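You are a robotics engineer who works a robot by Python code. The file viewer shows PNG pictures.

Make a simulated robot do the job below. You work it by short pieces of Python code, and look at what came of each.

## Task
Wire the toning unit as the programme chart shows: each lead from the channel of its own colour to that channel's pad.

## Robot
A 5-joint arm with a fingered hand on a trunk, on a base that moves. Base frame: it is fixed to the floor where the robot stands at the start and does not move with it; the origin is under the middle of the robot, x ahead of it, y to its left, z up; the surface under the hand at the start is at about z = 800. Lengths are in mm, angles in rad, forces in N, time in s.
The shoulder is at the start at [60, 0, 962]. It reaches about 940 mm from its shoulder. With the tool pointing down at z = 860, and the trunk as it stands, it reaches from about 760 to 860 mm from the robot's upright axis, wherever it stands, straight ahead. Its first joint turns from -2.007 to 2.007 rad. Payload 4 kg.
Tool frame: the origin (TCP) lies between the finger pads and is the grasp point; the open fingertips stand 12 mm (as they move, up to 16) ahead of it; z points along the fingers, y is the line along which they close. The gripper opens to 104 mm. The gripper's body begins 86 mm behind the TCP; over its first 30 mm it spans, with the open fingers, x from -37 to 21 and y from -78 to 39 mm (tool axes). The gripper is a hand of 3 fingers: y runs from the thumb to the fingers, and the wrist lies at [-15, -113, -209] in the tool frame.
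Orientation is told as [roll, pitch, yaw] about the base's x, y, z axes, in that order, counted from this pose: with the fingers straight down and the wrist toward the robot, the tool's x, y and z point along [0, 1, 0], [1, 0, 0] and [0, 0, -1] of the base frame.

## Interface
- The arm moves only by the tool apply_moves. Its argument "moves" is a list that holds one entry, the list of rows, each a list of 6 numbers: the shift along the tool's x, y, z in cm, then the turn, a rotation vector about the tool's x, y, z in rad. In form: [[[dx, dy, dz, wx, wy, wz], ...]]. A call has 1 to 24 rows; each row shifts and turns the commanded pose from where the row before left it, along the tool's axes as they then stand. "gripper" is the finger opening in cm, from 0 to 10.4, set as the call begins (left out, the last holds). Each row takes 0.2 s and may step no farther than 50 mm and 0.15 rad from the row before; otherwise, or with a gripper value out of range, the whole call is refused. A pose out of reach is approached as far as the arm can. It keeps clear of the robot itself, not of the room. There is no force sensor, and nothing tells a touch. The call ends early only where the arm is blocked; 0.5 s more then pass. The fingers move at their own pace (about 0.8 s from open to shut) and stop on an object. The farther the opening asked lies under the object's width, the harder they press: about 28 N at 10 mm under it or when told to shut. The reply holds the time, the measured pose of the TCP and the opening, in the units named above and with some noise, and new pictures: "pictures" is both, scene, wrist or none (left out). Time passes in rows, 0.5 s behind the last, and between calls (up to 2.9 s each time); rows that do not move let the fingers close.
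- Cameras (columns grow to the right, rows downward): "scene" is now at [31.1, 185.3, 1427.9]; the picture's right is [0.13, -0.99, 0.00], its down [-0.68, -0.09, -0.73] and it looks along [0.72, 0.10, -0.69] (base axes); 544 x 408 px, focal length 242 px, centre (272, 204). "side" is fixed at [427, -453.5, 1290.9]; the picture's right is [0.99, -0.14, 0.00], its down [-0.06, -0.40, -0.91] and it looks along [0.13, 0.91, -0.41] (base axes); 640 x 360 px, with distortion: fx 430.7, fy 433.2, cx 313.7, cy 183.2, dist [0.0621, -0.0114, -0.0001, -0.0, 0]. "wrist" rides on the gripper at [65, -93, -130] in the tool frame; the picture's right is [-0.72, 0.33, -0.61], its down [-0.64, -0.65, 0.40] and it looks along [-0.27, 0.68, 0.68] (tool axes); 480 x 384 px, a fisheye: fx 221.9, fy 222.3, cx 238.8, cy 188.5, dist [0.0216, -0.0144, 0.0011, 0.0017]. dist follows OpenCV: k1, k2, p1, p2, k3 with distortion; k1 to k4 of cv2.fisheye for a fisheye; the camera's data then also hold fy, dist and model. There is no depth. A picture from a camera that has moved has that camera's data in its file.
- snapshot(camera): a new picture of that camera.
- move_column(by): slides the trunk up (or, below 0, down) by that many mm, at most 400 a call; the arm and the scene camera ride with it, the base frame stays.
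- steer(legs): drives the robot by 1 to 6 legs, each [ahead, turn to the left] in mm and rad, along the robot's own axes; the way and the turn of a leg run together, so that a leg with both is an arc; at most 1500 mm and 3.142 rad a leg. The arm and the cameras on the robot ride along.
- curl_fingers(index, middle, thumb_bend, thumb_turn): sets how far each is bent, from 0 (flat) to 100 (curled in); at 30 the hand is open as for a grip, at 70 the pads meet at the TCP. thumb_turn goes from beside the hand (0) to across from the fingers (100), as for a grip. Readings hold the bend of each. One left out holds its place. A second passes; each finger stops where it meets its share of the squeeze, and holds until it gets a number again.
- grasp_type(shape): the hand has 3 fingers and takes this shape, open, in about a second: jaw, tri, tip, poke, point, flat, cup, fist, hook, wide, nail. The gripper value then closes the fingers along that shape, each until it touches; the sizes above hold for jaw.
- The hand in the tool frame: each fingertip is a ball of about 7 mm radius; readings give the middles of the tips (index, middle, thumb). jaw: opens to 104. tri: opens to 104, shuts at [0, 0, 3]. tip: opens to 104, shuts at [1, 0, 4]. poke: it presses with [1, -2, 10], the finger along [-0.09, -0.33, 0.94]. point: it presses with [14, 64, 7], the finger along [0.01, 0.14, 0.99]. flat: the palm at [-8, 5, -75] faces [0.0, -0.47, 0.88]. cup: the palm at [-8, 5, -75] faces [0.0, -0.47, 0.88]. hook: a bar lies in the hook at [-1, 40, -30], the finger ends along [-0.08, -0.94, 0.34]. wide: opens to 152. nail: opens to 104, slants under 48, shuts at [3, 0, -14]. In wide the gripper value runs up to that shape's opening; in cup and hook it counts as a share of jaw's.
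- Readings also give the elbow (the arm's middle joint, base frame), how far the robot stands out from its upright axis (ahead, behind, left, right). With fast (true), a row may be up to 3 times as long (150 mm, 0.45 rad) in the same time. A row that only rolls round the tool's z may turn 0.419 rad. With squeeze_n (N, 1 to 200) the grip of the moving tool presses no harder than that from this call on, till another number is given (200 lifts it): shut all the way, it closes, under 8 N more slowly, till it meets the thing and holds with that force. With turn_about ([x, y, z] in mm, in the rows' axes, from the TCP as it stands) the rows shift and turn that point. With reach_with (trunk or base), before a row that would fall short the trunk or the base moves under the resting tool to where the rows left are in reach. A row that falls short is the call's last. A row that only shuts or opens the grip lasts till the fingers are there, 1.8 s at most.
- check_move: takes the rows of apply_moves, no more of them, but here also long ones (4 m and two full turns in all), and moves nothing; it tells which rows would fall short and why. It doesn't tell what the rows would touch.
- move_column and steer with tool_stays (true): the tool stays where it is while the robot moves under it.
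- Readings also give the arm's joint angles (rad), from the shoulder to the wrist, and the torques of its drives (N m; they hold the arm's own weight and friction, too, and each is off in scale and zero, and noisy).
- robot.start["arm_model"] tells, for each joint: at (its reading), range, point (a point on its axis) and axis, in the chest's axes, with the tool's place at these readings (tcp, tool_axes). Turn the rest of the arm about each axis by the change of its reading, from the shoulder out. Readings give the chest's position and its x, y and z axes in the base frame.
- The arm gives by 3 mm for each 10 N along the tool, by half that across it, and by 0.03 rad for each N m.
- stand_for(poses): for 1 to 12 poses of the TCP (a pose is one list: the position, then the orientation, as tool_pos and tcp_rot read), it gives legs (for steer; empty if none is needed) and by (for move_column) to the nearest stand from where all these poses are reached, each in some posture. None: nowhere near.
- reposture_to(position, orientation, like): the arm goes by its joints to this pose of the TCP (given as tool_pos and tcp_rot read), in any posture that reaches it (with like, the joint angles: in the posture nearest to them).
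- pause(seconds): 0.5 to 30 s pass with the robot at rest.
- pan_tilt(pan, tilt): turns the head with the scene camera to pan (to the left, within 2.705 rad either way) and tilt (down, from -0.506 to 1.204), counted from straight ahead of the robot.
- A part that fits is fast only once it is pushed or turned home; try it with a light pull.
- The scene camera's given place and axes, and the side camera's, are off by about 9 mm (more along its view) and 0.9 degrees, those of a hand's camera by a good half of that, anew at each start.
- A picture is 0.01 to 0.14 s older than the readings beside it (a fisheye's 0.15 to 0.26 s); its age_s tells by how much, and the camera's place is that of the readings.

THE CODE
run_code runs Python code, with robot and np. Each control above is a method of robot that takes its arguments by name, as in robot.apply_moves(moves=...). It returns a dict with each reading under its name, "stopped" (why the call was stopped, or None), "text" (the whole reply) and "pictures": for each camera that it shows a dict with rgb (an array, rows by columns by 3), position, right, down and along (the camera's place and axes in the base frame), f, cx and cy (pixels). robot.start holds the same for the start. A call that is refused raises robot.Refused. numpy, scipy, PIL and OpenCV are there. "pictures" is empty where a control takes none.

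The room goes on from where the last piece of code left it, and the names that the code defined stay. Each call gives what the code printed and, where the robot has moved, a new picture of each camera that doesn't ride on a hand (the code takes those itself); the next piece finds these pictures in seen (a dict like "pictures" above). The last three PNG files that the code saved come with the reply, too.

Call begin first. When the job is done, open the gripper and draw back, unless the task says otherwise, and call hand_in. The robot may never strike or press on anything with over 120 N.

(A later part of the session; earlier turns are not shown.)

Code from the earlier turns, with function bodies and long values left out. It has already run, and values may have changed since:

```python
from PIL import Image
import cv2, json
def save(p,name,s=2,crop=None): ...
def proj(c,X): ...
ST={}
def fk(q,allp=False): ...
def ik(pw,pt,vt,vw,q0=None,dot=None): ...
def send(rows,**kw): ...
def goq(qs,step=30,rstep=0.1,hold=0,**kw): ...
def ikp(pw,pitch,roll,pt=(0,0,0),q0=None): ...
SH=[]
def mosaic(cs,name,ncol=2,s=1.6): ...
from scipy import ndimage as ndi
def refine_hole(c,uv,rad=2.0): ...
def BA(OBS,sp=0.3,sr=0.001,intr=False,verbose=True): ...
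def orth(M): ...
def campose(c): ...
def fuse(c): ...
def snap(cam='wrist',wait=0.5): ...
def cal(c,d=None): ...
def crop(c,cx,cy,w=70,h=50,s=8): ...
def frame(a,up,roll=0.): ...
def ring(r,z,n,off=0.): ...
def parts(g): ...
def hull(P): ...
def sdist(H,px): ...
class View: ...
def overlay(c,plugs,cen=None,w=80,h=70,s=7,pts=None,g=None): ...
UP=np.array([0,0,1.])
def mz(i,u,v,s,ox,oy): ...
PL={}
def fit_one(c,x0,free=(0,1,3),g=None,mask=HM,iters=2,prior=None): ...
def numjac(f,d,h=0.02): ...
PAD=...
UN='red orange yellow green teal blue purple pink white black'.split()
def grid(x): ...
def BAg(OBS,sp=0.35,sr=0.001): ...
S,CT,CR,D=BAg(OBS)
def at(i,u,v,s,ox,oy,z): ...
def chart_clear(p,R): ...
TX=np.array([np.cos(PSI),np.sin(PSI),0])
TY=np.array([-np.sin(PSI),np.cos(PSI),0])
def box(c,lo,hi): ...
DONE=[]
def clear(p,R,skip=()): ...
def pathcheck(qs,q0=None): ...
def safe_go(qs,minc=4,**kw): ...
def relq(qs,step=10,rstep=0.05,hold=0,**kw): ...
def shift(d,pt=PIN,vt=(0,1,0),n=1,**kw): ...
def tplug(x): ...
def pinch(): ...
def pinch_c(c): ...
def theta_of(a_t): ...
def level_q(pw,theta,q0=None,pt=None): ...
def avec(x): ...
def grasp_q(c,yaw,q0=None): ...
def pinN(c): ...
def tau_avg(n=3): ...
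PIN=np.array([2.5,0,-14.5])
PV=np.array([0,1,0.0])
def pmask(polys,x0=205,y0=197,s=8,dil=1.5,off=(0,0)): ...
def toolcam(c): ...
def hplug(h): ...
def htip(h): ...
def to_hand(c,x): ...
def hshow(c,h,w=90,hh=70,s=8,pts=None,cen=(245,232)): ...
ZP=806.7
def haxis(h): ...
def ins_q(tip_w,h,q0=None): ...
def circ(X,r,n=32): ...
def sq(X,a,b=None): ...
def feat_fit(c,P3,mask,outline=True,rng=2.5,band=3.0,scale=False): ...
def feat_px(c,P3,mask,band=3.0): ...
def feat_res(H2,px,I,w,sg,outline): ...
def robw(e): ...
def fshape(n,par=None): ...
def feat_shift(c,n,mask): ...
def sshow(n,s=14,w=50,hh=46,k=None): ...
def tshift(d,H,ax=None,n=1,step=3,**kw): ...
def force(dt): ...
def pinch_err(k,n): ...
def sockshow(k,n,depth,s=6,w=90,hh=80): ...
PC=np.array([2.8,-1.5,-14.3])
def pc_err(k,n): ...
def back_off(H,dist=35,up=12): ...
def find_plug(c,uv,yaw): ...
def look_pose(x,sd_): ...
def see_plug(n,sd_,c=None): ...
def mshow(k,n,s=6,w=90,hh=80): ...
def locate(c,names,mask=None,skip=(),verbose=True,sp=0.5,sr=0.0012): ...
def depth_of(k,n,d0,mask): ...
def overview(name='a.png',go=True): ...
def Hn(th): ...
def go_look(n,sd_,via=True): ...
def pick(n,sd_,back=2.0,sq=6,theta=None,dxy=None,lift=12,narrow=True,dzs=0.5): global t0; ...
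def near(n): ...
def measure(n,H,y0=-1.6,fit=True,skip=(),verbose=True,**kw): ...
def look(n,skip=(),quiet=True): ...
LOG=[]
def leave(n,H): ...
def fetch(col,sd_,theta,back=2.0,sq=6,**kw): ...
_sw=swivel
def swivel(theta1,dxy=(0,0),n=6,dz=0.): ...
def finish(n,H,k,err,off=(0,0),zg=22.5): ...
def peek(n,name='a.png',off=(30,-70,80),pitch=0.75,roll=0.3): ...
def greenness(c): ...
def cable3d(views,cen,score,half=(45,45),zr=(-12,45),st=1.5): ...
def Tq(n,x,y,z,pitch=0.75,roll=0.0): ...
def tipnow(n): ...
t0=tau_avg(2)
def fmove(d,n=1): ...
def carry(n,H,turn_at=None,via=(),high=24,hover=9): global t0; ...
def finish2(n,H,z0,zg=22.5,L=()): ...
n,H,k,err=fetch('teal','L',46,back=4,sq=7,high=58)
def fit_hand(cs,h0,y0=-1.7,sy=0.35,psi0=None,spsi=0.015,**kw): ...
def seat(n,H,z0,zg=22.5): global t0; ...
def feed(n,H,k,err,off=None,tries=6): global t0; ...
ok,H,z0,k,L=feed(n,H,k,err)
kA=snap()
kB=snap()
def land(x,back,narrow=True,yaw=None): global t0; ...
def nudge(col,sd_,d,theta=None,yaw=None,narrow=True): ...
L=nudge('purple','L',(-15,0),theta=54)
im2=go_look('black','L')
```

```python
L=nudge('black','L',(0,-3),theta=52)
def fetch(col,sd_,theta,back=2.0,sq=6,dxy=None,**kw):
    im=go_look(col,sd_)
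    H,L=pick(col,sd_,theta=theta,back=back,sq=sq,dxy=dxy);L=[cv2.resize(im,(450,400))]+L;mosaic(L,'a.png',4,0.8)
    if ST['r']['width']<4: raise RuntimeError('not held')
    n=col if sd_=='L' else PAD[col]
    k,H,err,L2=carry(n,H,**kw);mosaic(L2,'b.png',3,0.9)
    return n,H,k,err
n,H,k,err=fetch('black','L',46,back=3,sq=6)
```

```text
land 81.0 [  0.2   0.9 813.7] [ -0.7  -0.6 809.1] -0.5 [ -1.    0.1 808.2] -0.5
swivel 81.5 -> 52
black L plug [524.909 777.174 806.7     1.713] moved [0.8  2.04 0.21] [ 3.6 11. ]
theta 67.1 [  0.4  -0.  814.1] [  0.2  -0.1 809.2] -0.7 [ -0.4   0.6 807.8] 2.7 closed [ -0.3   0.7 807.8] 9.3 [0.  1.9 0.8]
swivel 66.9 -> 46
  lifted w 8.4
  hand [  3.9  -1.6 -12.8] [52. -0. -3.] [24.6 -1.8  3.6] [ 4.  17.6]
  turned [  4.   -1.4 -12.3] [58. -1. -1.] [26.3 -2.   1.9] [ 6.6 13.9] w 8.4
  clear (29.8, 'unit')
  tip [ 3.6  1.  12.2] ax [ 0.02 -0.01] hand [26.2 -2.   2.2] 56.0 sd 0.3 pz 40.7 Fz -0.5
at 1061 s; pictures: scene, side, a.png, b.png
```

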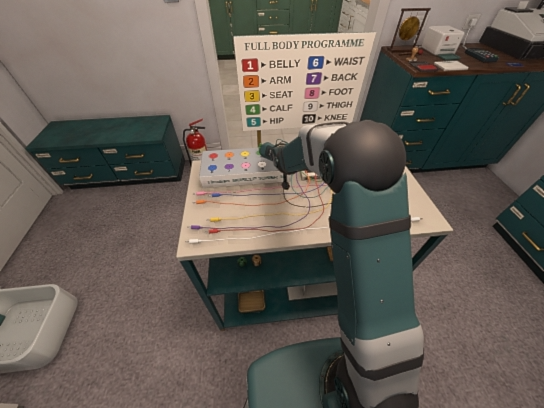

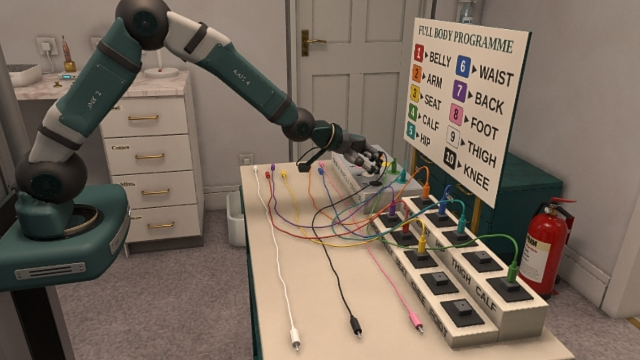

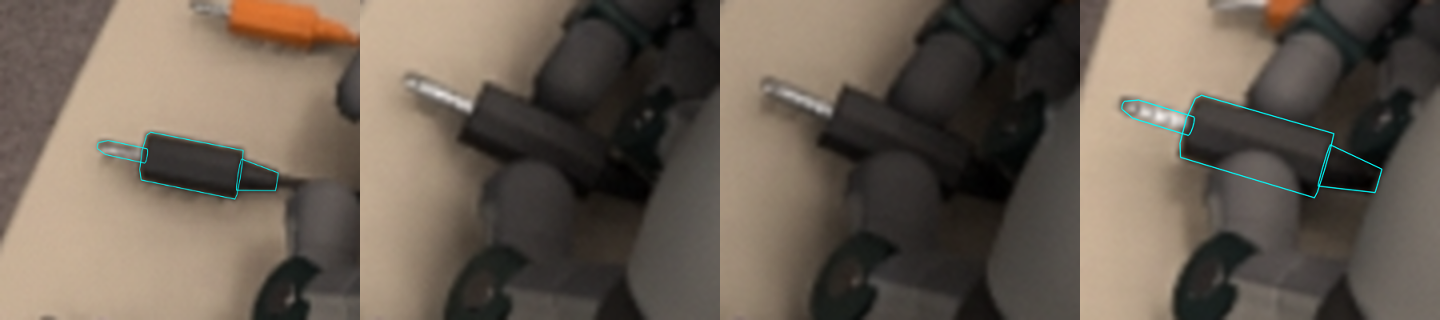

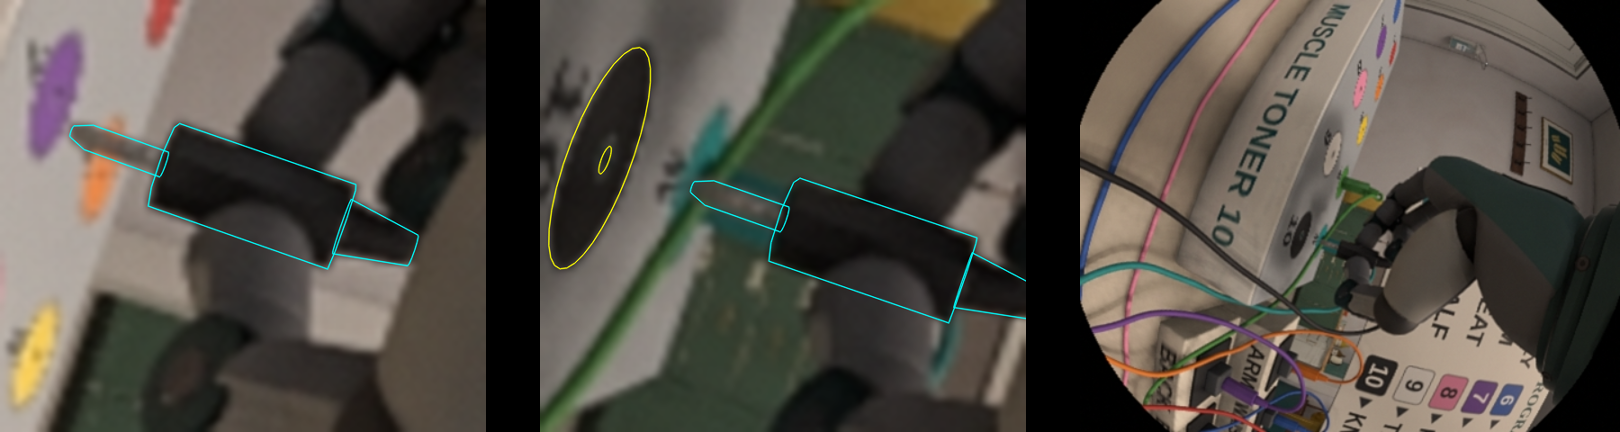

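```python
def finish(n,H,k,err,off=None,zg=22.5):
    if off is None and H[3]>0: v=S[n]-cal(k)['position'];off=v[:2]/np.linalg.norm(v[:2])*0.9
    ok,H,z0,k,L=feed(n,H,k,err,off)
    if ok: k=finish2(n,H,z0,zg,L)
    else: mosaic(L,'c.png',4,1)
    return ok,H,z0,k
ok,H,z0,k=finish(n,H,k,err)
if ok:
    x=PL['white','L']['x'];safe_go([ikp(np.array([520,600,960.]),0.7,0.0)[0],ikp(np.array([470,700,880.]),0.6,0.0)[0]]);kB=snap()
    for col in 'white red purple yellow orange'.split(): see_plug(col,'L',kB)
    save(kB,'a.png',2,(40,100,340,360))
```

```text
ready [ 0.6 -0.5  1.2] hand [26.3 -2.1  2. ] 57: [ 0.4 -0.5 -0.9]/-0 [-0.9 -0.4 -2.8]/1 steep [ 1.   0.5 -3.6]/1 [ 2.2  0.9 -4.2]/3 [ 1.6  0.7 -6.7]/2
  20.4/3 19.4/4 open 21.0/0 22.5/0 grip[-0.1 -0. ] 22.4/-0 w6.4 19.4/7 15.3/8 14.7/15 13.3/18 unload 14.3/0 14.8/-3 15.1/2 DEPTH 13.1
white L plug [425.27  766.386 806.7     1.608] moved [-0.89  0.76  0.22] [ 3.4 10.7]
red L plug [452.963 712.096 806.7     1.629] moved [ 0.4  -0.32 -0.  ] [ 3.4 11.2]
purple L plug [470.87  770.549 806.7     1.476] moved [ 0.09  0.46 -0.  ] [3.1 5.9]
yellow L plug [499.355 712.708 806.7     1.598] moved [-2.35 -0.71 -0.04] [3.8 7.9]
orange L plug [579.487 771.796 806.7     1.688] moved [ 3.15 -2.71  0.06] [4.2 6.9]
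at 1099 s; pictures: scene, side, c.png, a.png
```

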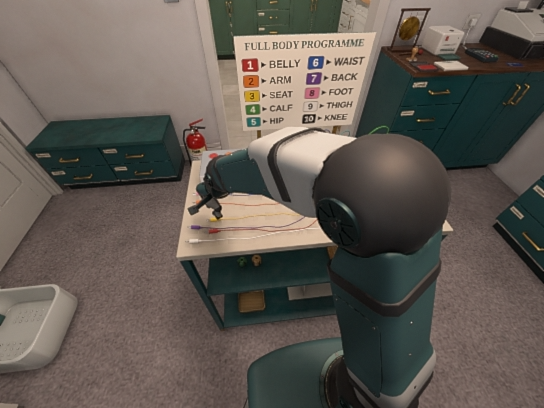

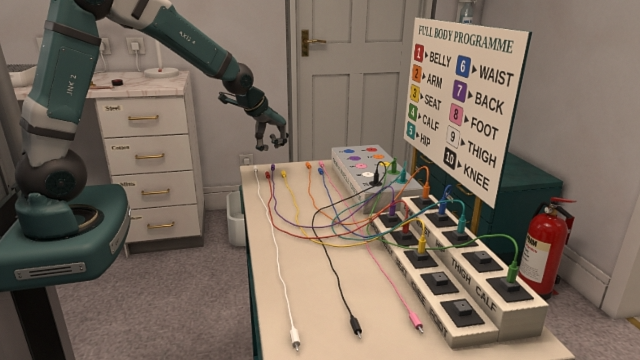

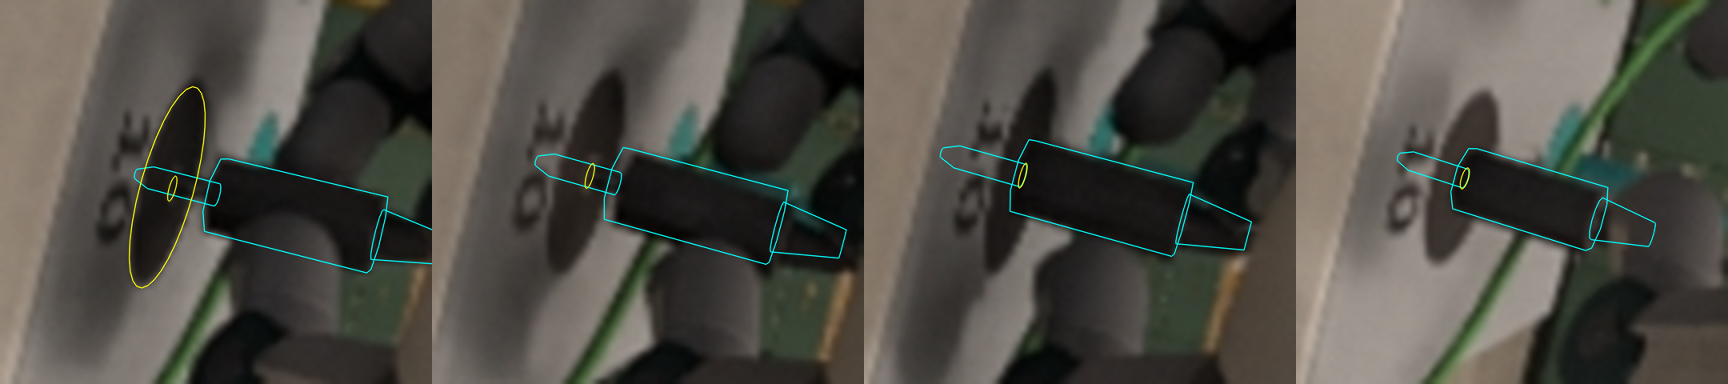

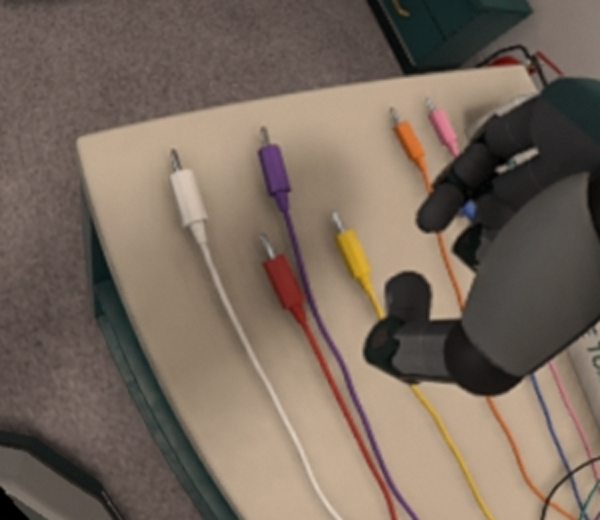

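```python
n,H,k,err=fetch('white','L',46,back=3,sq=6,dxy=(1,0))
```

```text
white L plug [425.056 766.175 806.7     1.618] moved [-0.21 -0.21  0.01] [ 4.  15.7]
theta 54.2 [ -0.3  -0.6 814. ] [ -0.1  -0.6 808.2] 1.6 closed [ -0.3  -1.  808.2] 9.5 [ 1.5  1.  -0.2]
swivel 54.2 -> 46
  lifted w 8.0
  hand [  5.1  -1.9 -12.7] [61. -1. -2.] [28.3 -2.3  0. ] [ 5.  20.5]
  turned [  5.3  -1.4 -11.8] [61.  1. -4.] [28.4 -1.2  1.2] [ 5.2 13.1] w 7.6
  clear (21.9, 'plug_black')
  tip [-0.3  0.9  7.7] ax [-0.06  0.01] hand [28.8 -1.5 -0. ] 64.0 sd 0.3 pz 37.4 Fz 0.8
at 1129 s; pictures: scene, side, a.png, b.png
```

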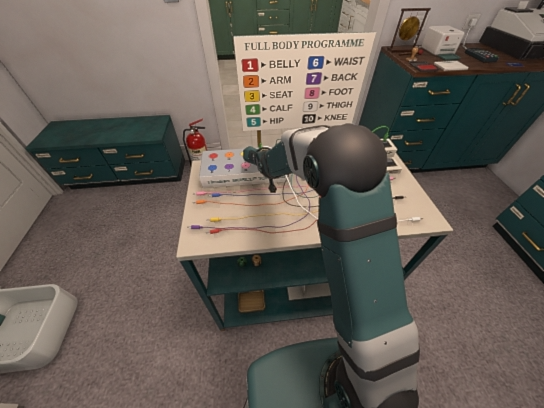

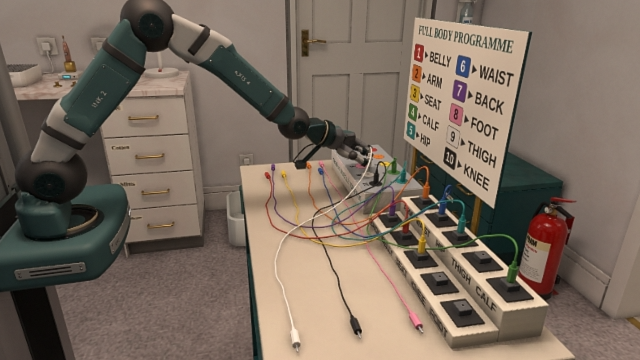

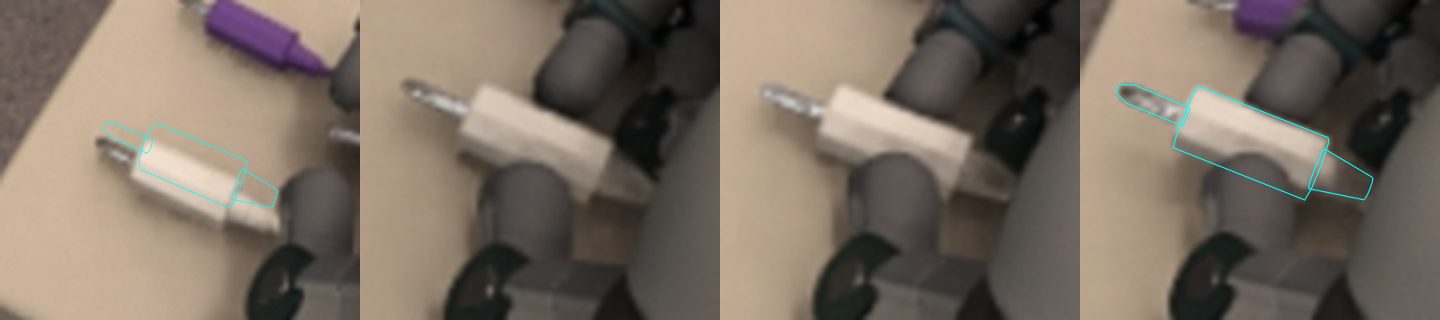

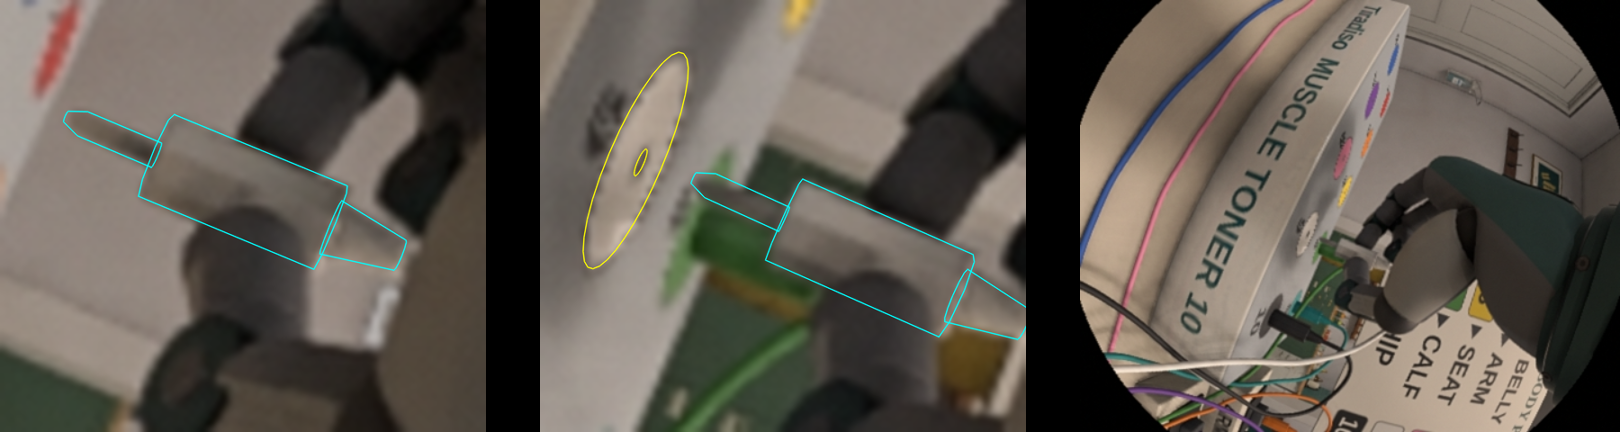

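```python
ok,H,z0,k=finish(n,H,k,err)
if ok: n,H,k,err=fetch('yellow','L',46,back=3,sq=6,dxy=(6,0),high=45)
```

```text
ready [0.5 0.2 2.2] hand [29.  -2.  -0.6] 64: [ 1.2  0.3 -0.4]/1 [ 2.8 -1.7 -3.4]/1 steep [ 2.   1.2 -3.6]/0 [ 1.6  0.3 -7.9]/-1
  22.6/-1 20.8/1 open 21.4/-1 22.4/-0 grip[-0.2  0.5] 22.4/0 w6.3 18.1/4 16.6/11 12.2/10 9.4/9 unload 9.7/1 10.7/-3 11.0/2 DEPTH 12.7
yellow L plug [499.271 713.048 806.7     1.613] moved [-0.08  0.34  0.01] [ 4.4 10.6]
theta 65.2 [ -0.1  -0.4 814.8] [ -0.2   0.1 807.8] 1.1 closed [ -0.2  -0.  807.8] 8.7 [ 1.8  1.  -0.9]
swivel 65.2 -> 46
  lifted w 6.1
  hand [  3.7  -1.7 -11.2] [50. -1.  1.] [24.  -2.2  5.7] [ 6.3 17.5]
  turned [  4.7  -1.6 -10.5] [56. -1. -1.] [26.5 -1.9  4.4] [ 9.5 15. ] w 6.1
  clear (21.8, 'plug_green')
  tip [1.8 1.  8.2] ax [ 0.   -0.01] hand [26.4 -2.   4.5] 55.0 sd 0.3 pz 38.3 Fz -0.2
at 1194 s; pictures: scene, side, c.png, a.png, b.png
```

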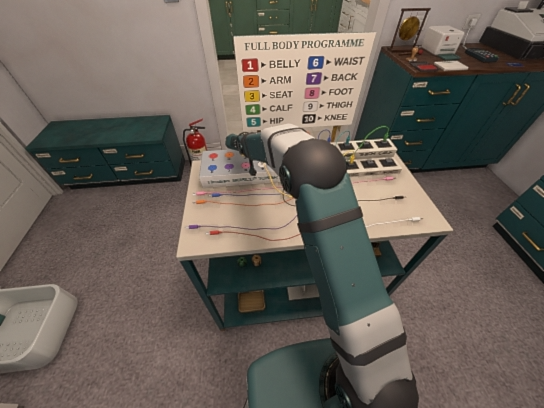

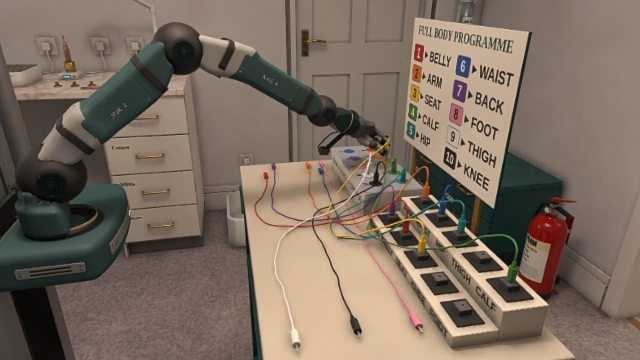

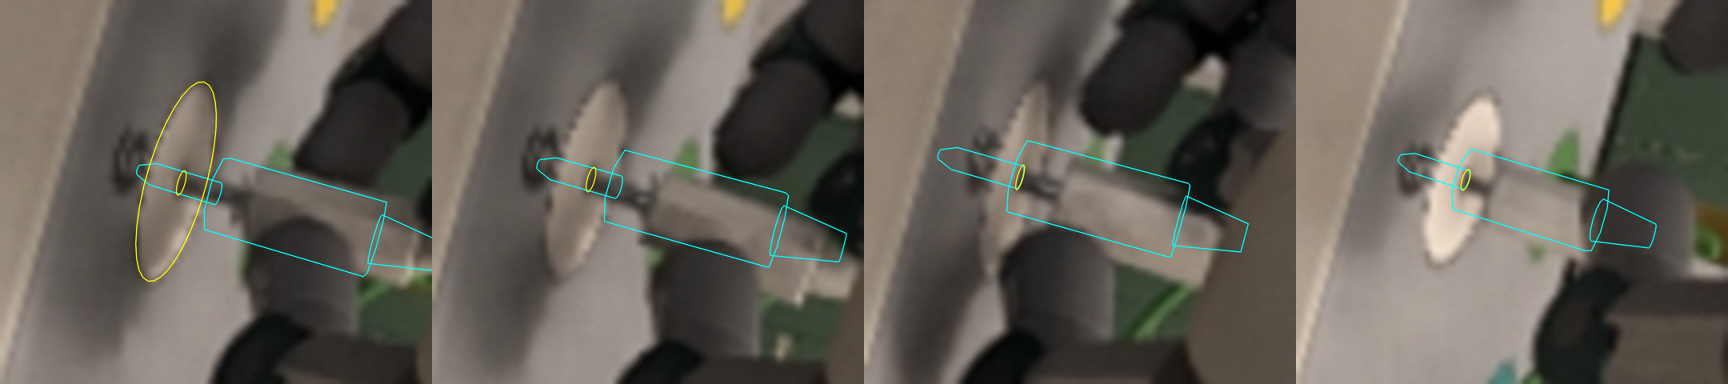

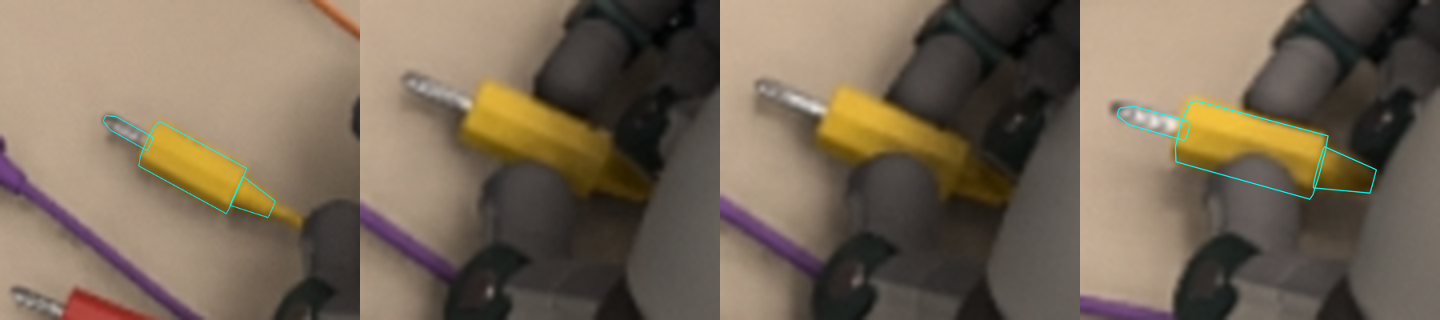

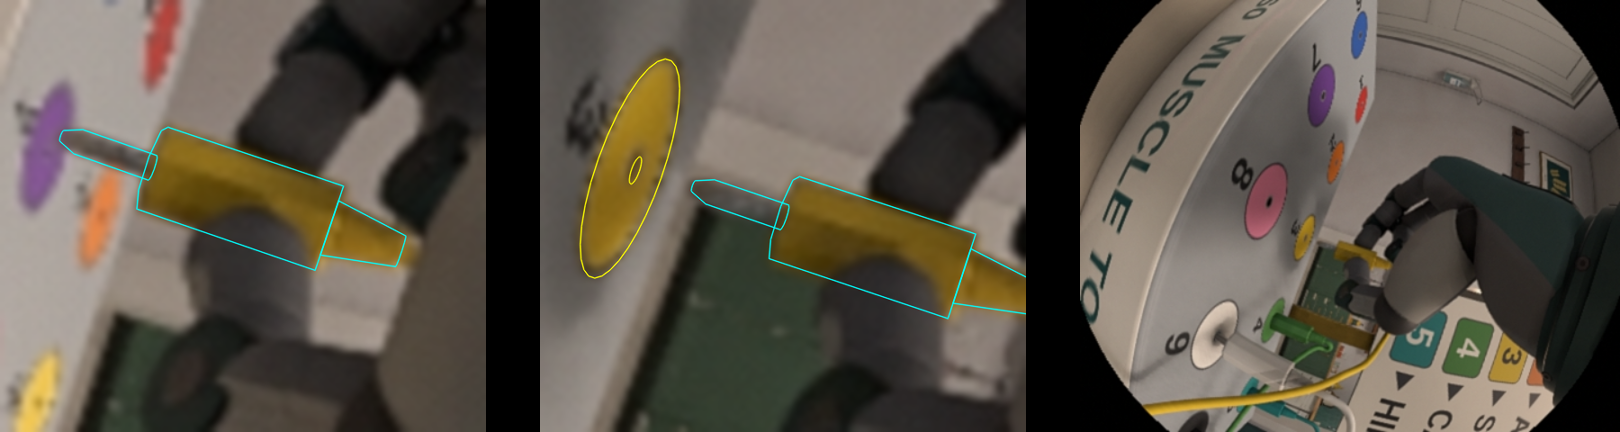

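```python
ok,H,z0,k=finish(n,H,k,err)
def pc_q(n,d,th):
    t=np.radians(th);a=np.array([np.sin(t),0,np.cos(t)]);q,e=ik(S[n]+np.array(d,float),PC,a,-UP,np.array([-0.2*np.sign(t),0.7,1.5,-0.3,-1.1*np.sign(t)]));assert e<0.5;return q
if ok:
    n='white';DONE.remove('white');H=Hn(50);u=fk(pc_q(n,[0,0,25],50))[1][:,2].copy();u[2]=0;u/=np.linalg.norm(u)
    safe_go([pc_q(n,-u*60+UP*75,50),pc_q(n,-u*30+UP*32,50)],step=12);k=look(n,quiet=False)
    mosaic([sockshow(k,n,7,s=7),cv2.resize(k['rgb'],(700,560))],'a.png',2,1)
```

```text
ready [ 0.8 -0.1  2.2] hand [26.2 -2.   4.7] 55: [ 1.4 -0.  -1.1]/0 [ 0.9  0.1 -2.9]/1 steep [ 0.5 -0.7 -3.2]/1 [ 0.5 -0.7 -3.7]/3 [ 1.7  0.7 -5.1]/3 [ 2.3  0.6 -7.4]/4
  21.6/3 21.0/5 open 21.0/0 23.0/-0 grip[-0.2  0.3] 22.9/-1 w6.3 21.7/9 15.8/9 14.9/14 14.7/17 unload 15.4/1 15.9/-1 16.3/-4 17.4/1 DEPTH 13.7
  pinch [-26.1  13.4  32.5] w 22.3 F [-7.  -3.7  6.6]
at 1230 s; pictures: scene, side, c.png, a.png
```

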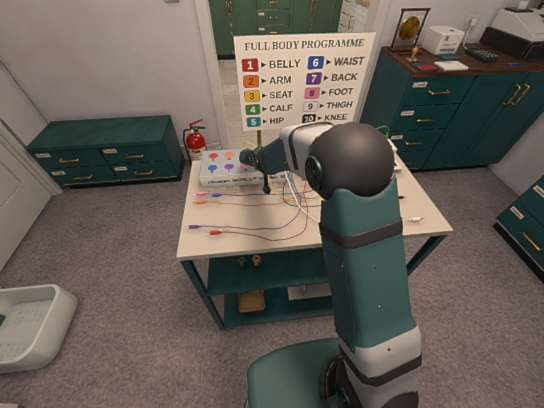

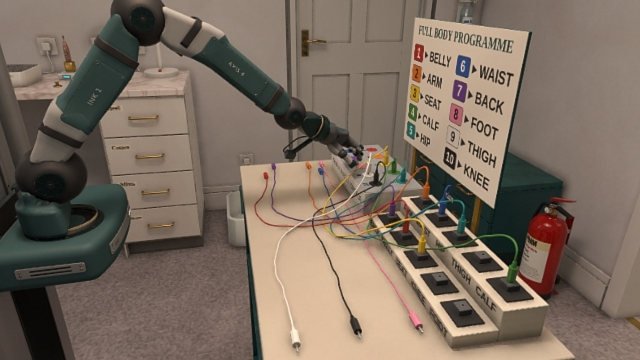

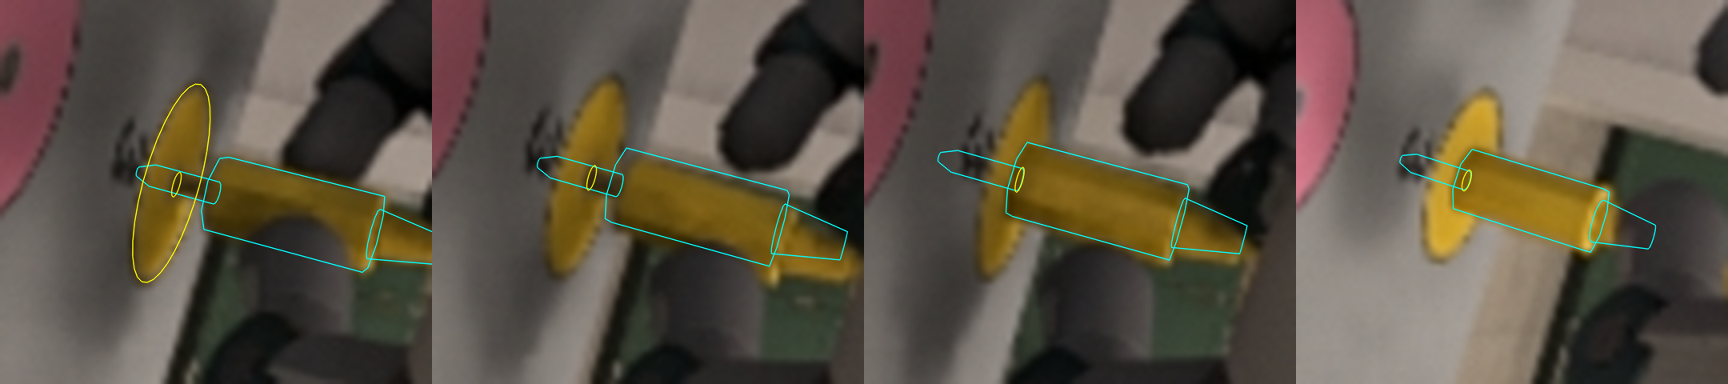

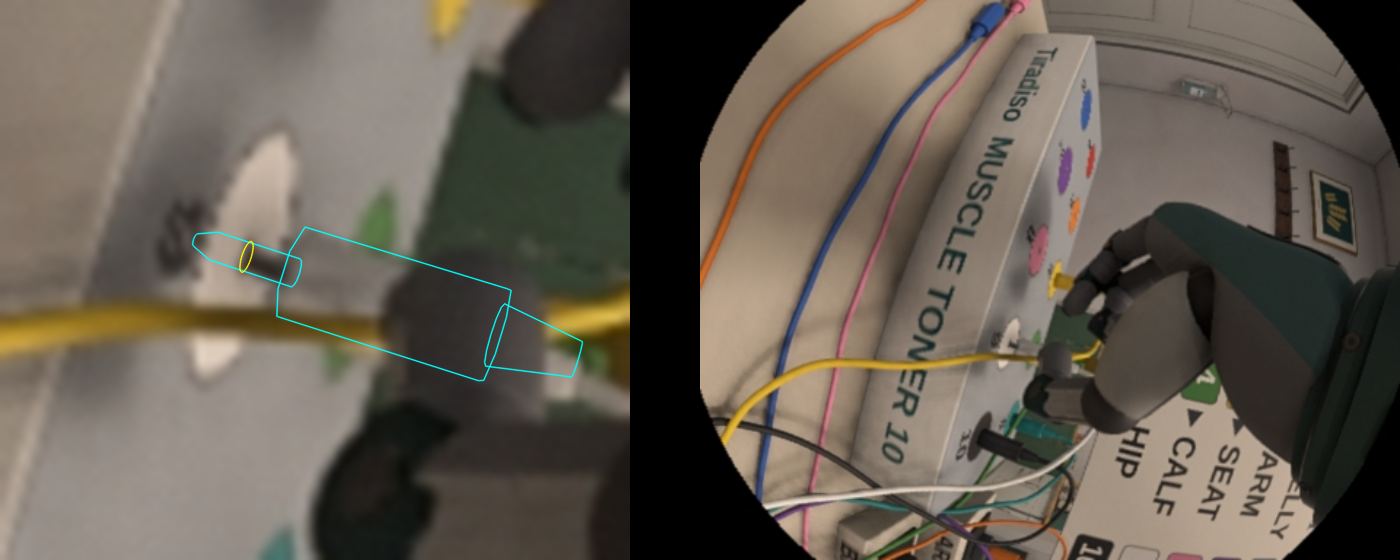

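```python
import inspect
t0=tau_avg(2);LOG.clear()
k=look(n,quiet=False)
print(n,H,DONE)
Image.fromarray(k['rgb']).resize((960,768),Image.LANCZOS).save('a.png')
mosaic([sockshow(k,n,7),sockshow(k,n,13.6)],'b.png',2,1)
```

```text
pinch [-26.2  13.5  32.6] w 22.3 F [ 0.8  0.  -0.5]
white [  2.042  -1.6   -11.621   0.873   0.      0.   ] ['green', 'CALF', 'ARM', 'BACK', 'WAIST', 'BELLY', 'HIP', 'SEAT', 'teal', 'black', 'yellow']
at 1232 s; pictures: scene, side, a.png, b.png
```

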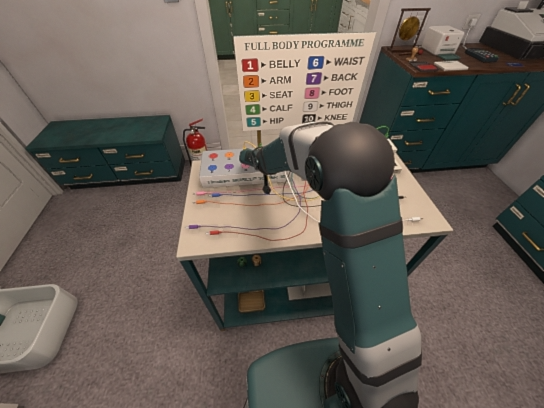

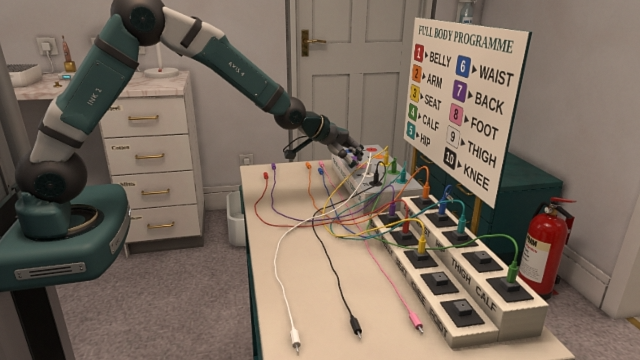

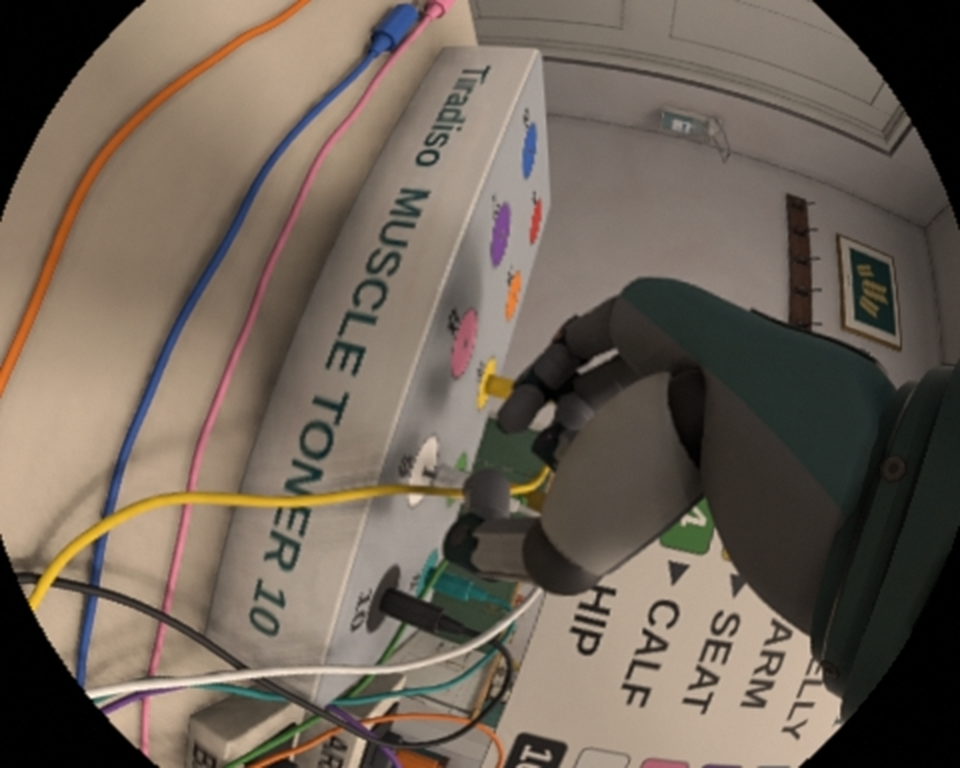

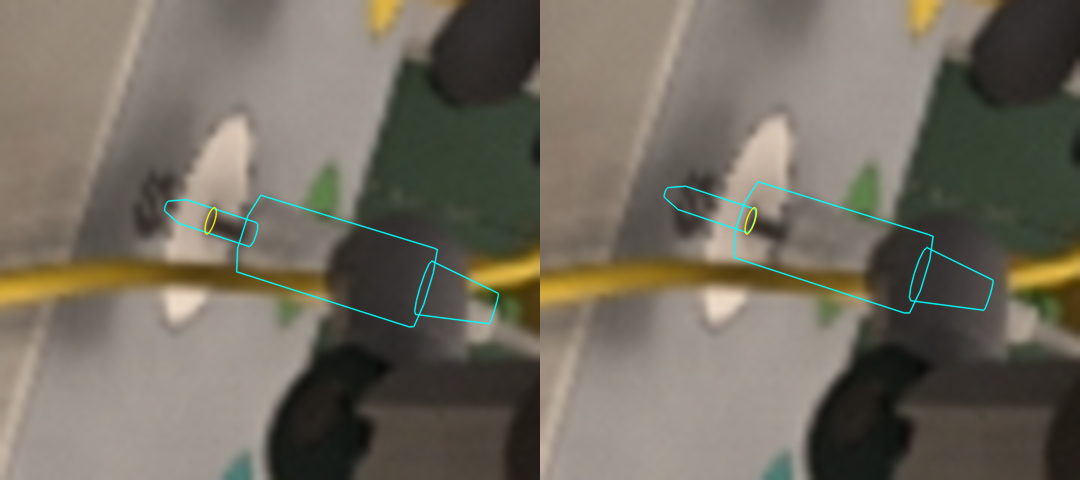

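```python
print({m:S[m].round(1) for m in UN},PC,PIN,PV)
sd_im=seen['side']['rgb'];Image.fromarray(sd_im[110:250,290:450]).resize((1120,980),Image.BICUBIC).save('a.png')
print(ST['R'].round(2),ST['p'].round(1))
```

```text
{'red': array([765.5, 737.1, 861.5]), 'orange': array([769.3, 677.2, 861.5]), 'yellow': array([773.1, 617.4, 861.5]), 'green': array([776.9, 557.6, 861.5]), 'teal': array([780.7, 497.8, 861.5]), 'blue': array([695.6, 732.6, 861.5]), 'purple': array([699.4, 672.8, 861.5]), 'pink': array([703.2, 613. , 861.5]), 'white': array([707. , 553.2, 861.5]), 'black': array([710.8, 493.3, 861.5])} [  2.8  -1.5 -14.3] [  2.5   0.  -14.5] [0. 1. 0.]
[[-0.57  0.46  0.68]
 [ 0.3   0.89 -0.36]
 [-0.77 -0.   -0.64]] [693.  562.6 887.2]
at 1232 s; pictures: a.png
```

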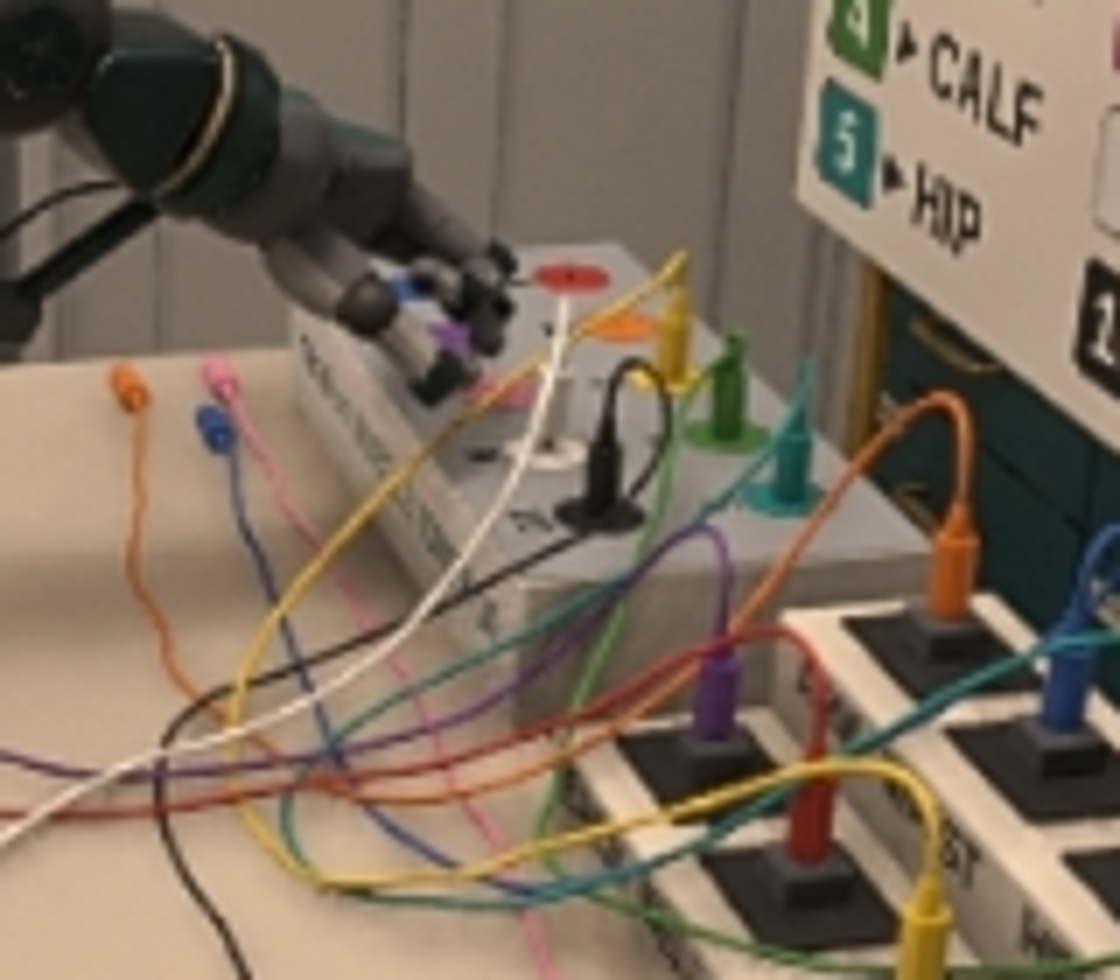

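```python
ks=snap('side');c=cal(k,k['d']);cs=cal(ks)
def yellowness(c):
    I=c['rgb'].astype(float);return np.clip((np.minimum(I[...,0],I[...,1]*1.25)-I[...,2]*1.5)/(I.sum(2)/3+15),0,None)
def along_x(views,cen,score,xs,yr=(-40,70),zr=(-40,70),st=1.):
    sm=[ndi.gaussian_filter(score(c),0.7) for c in views];out=[]
    for x in xs:
        Y,Z=np.meshgrid(np.arange(*yr,st),np.arange(*zr,st));Pw=cen+x*np.array([1.,0,0])+Y.reshape(-1,1)*np.array([0,1.,0])+Z.reshape(-1,1)*UP;v=1
        for c,s in zip(views,sm): uv=proj(c,Pw);v=v*ndi.map_coordinates(s,[uv[:,1],uv[:,0]],order=1)
        i=v.argmax();out.append((x,Y.ravel()[i],Z.ravel()[i],round(v[i]**(1/len(views)),2)))
    return np.array(out)
print(along_x([c,cs],S['white'],yellowness,np.arange(-70,60,10)))
print(proj(cs,S['white']),proj(cs,S['black']),(np.array([548,452])/7+[290,110]-.5),(np.array([600,512])/7+[290,110]-.5))
print((ST['p']+ST['tips']@ST['R'].T-S['white']).round(1) if np.abs(ST['tips']).max()<200 else (ST['tips']-S['white']).round(1))
```

```text
[[-70.    26.    34.     0.48]
 [-60.    29.    32.     0.49]
 [-50.    32.    30.     0.48]
 [-40.    34.    28.     0.5 ]
 [-30.    37.    26.     0.51]
 [-20.    40.    24.     0.51]
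 [-10.    43.    22.     0.5 ]
 [  0.    45.    20.     0.51]
 [ 10.    48.    18.     0.51]
 [ 20.    51.    16.     0.51]
 [ 30.    54.    14.     0.51]
 [ 40.    56.    12.     0.52]
 [ 50.    59.    10.     0.51]]
[[258.923 277.795]] [[209.909 427.751]] [367.786 174.071] [375.214 182.643]
[[-16.1  30.7  32.7]
 [-43.1  19.9  63.4]
 [-33.7  -0.7  33.1]]
at 1232 s; pictures: scene, side
```

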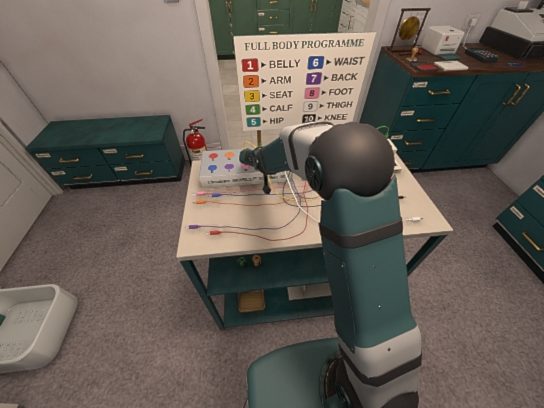

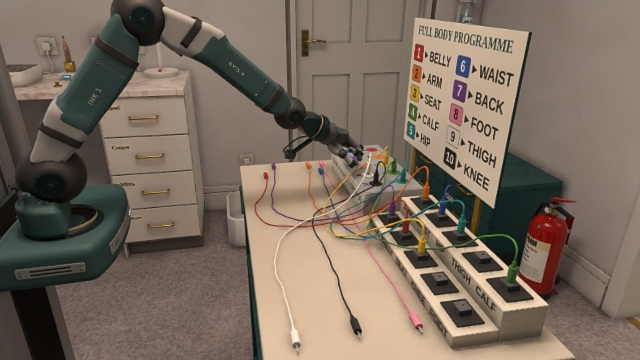

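```python
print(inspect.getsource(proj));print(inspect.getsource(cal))
print(proj(ks,S['white']),proj(ks,S['black']),proj(ks,S['teal']),proj(ks,S['red']));print([np.array(v)/7+[290,110]-.5 for v in [(548,452),(600,512),(790,497),(572,277)]])
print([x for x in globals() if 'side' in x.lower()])
```

```text
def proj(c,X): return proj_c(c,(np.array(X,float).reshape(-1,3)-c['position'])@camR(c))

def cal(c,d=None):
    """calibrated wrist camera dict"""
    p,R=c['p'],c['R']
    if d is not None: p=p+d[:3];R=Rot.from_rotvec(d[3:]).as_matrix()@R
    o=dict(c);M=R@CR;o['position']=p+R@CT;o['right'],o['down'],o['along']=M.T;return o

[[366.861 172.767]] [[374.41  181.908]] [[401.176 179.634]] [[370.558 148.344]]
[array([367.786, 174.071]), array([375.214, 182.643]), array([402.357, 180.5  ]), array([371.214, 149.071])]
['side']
at 1232 s; pictures: none, as the robot has not moved
```

```python
def scal(ks):
    o=dict(ks);o['cx']=ks['cx']+0.9;o['cy']=ks['cy']+0.9;return o
cs=scal(ks);print(proj(cs,S['white']))
print(along_x([c,cs],S['white'],yellowness,np.arange(-70,60,10)))
```

```text
[[367.761 173.667]]
[[-70.   -23.   -12.     0.5 ]
 [-60.   -17.    -3.     0.38]
 [-50.   -12.     4.     0.29]
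 [-40.    -9.     9.     0.15]
 [-30.    -6.    20.     0.29]
 [-20.    -4.    22.     0.18]
 [-10.    34.    16.     0.12]
 [  0.    42.    14.     0.27]
 [ 10.     4.    45.     0.39]
 [ 20.     6.    45.     0.68]
 [ 30.     6.    44.     0.66]
 [ 40.     6.    43.     0.66]
 [ 50.     8.    44.     0.82]]
at 1232 s; pictures: none, as the robot has not moved
```

```python
u=ST['R'][:,2].copy();u[2]=0;u/=np.linalg.norm(u)
e=k['pc'];tshift(-u*13+UP*32-e,H,n=2,step=6);k1=look(n,quiet=False)
e=k1['pc'];tshift(UP*25-e,H,n=3,step=4);k=look(n,quiet=False)
ks=snap('side')
mosaic([sockshow(k1,n,7,s=5,w=120,hh=110),sockshow(k,n,7,s=5,w=120,hh=110),crop(ks,368,162,60,55,10)[0]],'a.png',3,1)
```

```text
pinch [-13.4   6.9  32. ] w 22.3 F [ 0.6  0.8 -0.5]
  pinch [ 1.3 -0.7 25.5] w 22.2 F [ 1.5 -0.3 -1.2]
at 1237 s; pictures: scene, side, a.png
```

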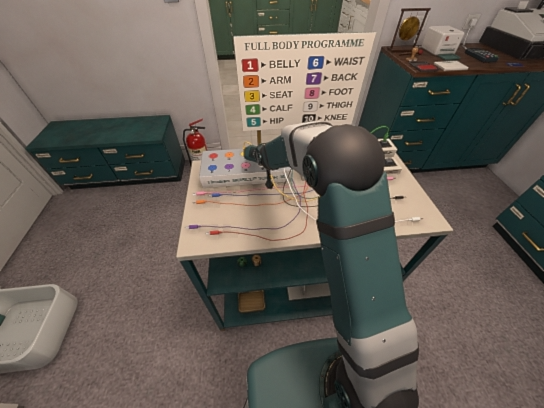

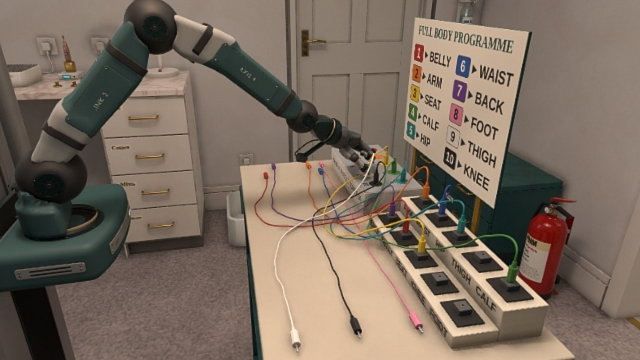

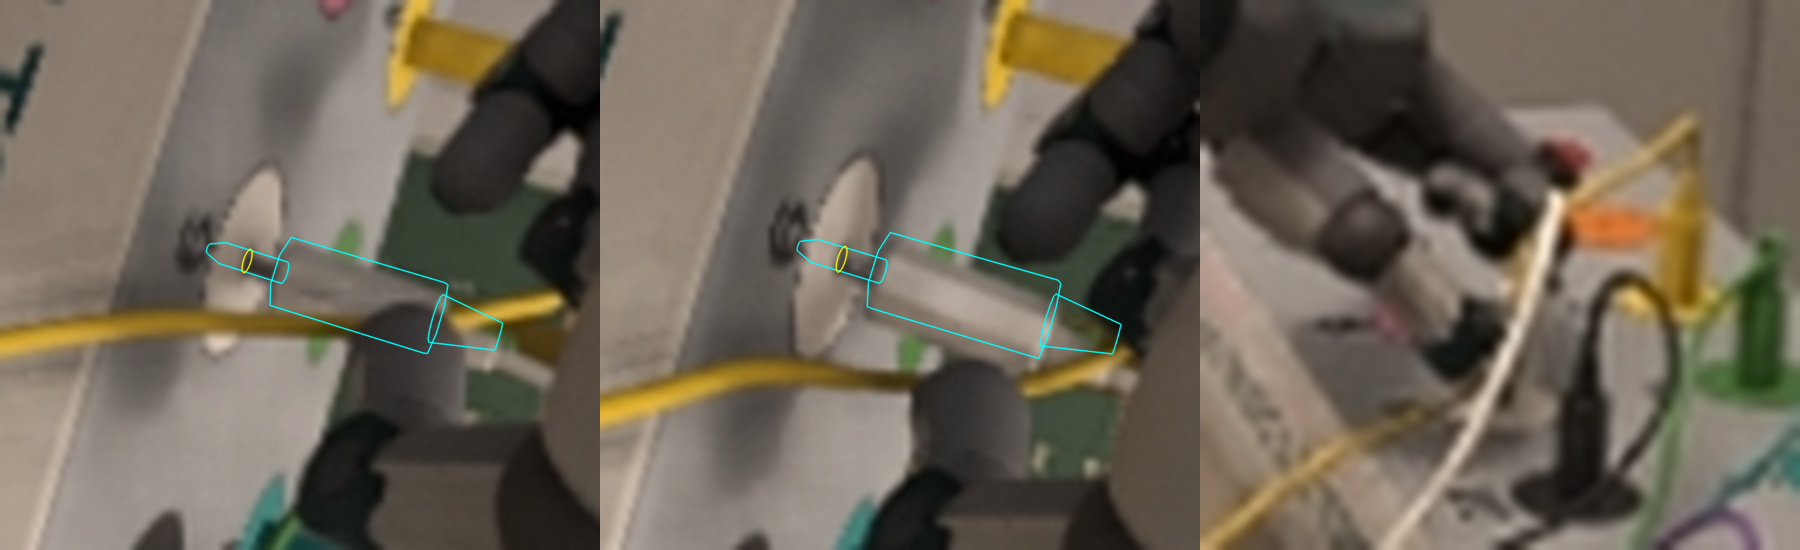

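```python
e=k['pc'];tshift([-e[0]-0.4,-e[1],24.5-e[2]],H,n=1);t0=tau_avg(3)
send([[0.]*6]*3,gripper=0,squeeze_n=6);k=look(n,quiet=False)
ks=snap('side')
mosaic([sockshow(k,n,7,s=5,w=120,hh=110),crop(k,*proj(cal(k),S[n]+UP*20)[0],100,92,6)[0],crop(ks,368,162,60,55,10)[0]],'a.png',3,1)
```

```text
pinch [-0.6  0.5 23.8] w 9.9 F [-0.3 -0.2 -0.4]
at 1242 s; pictures: scene, side, a.png
```

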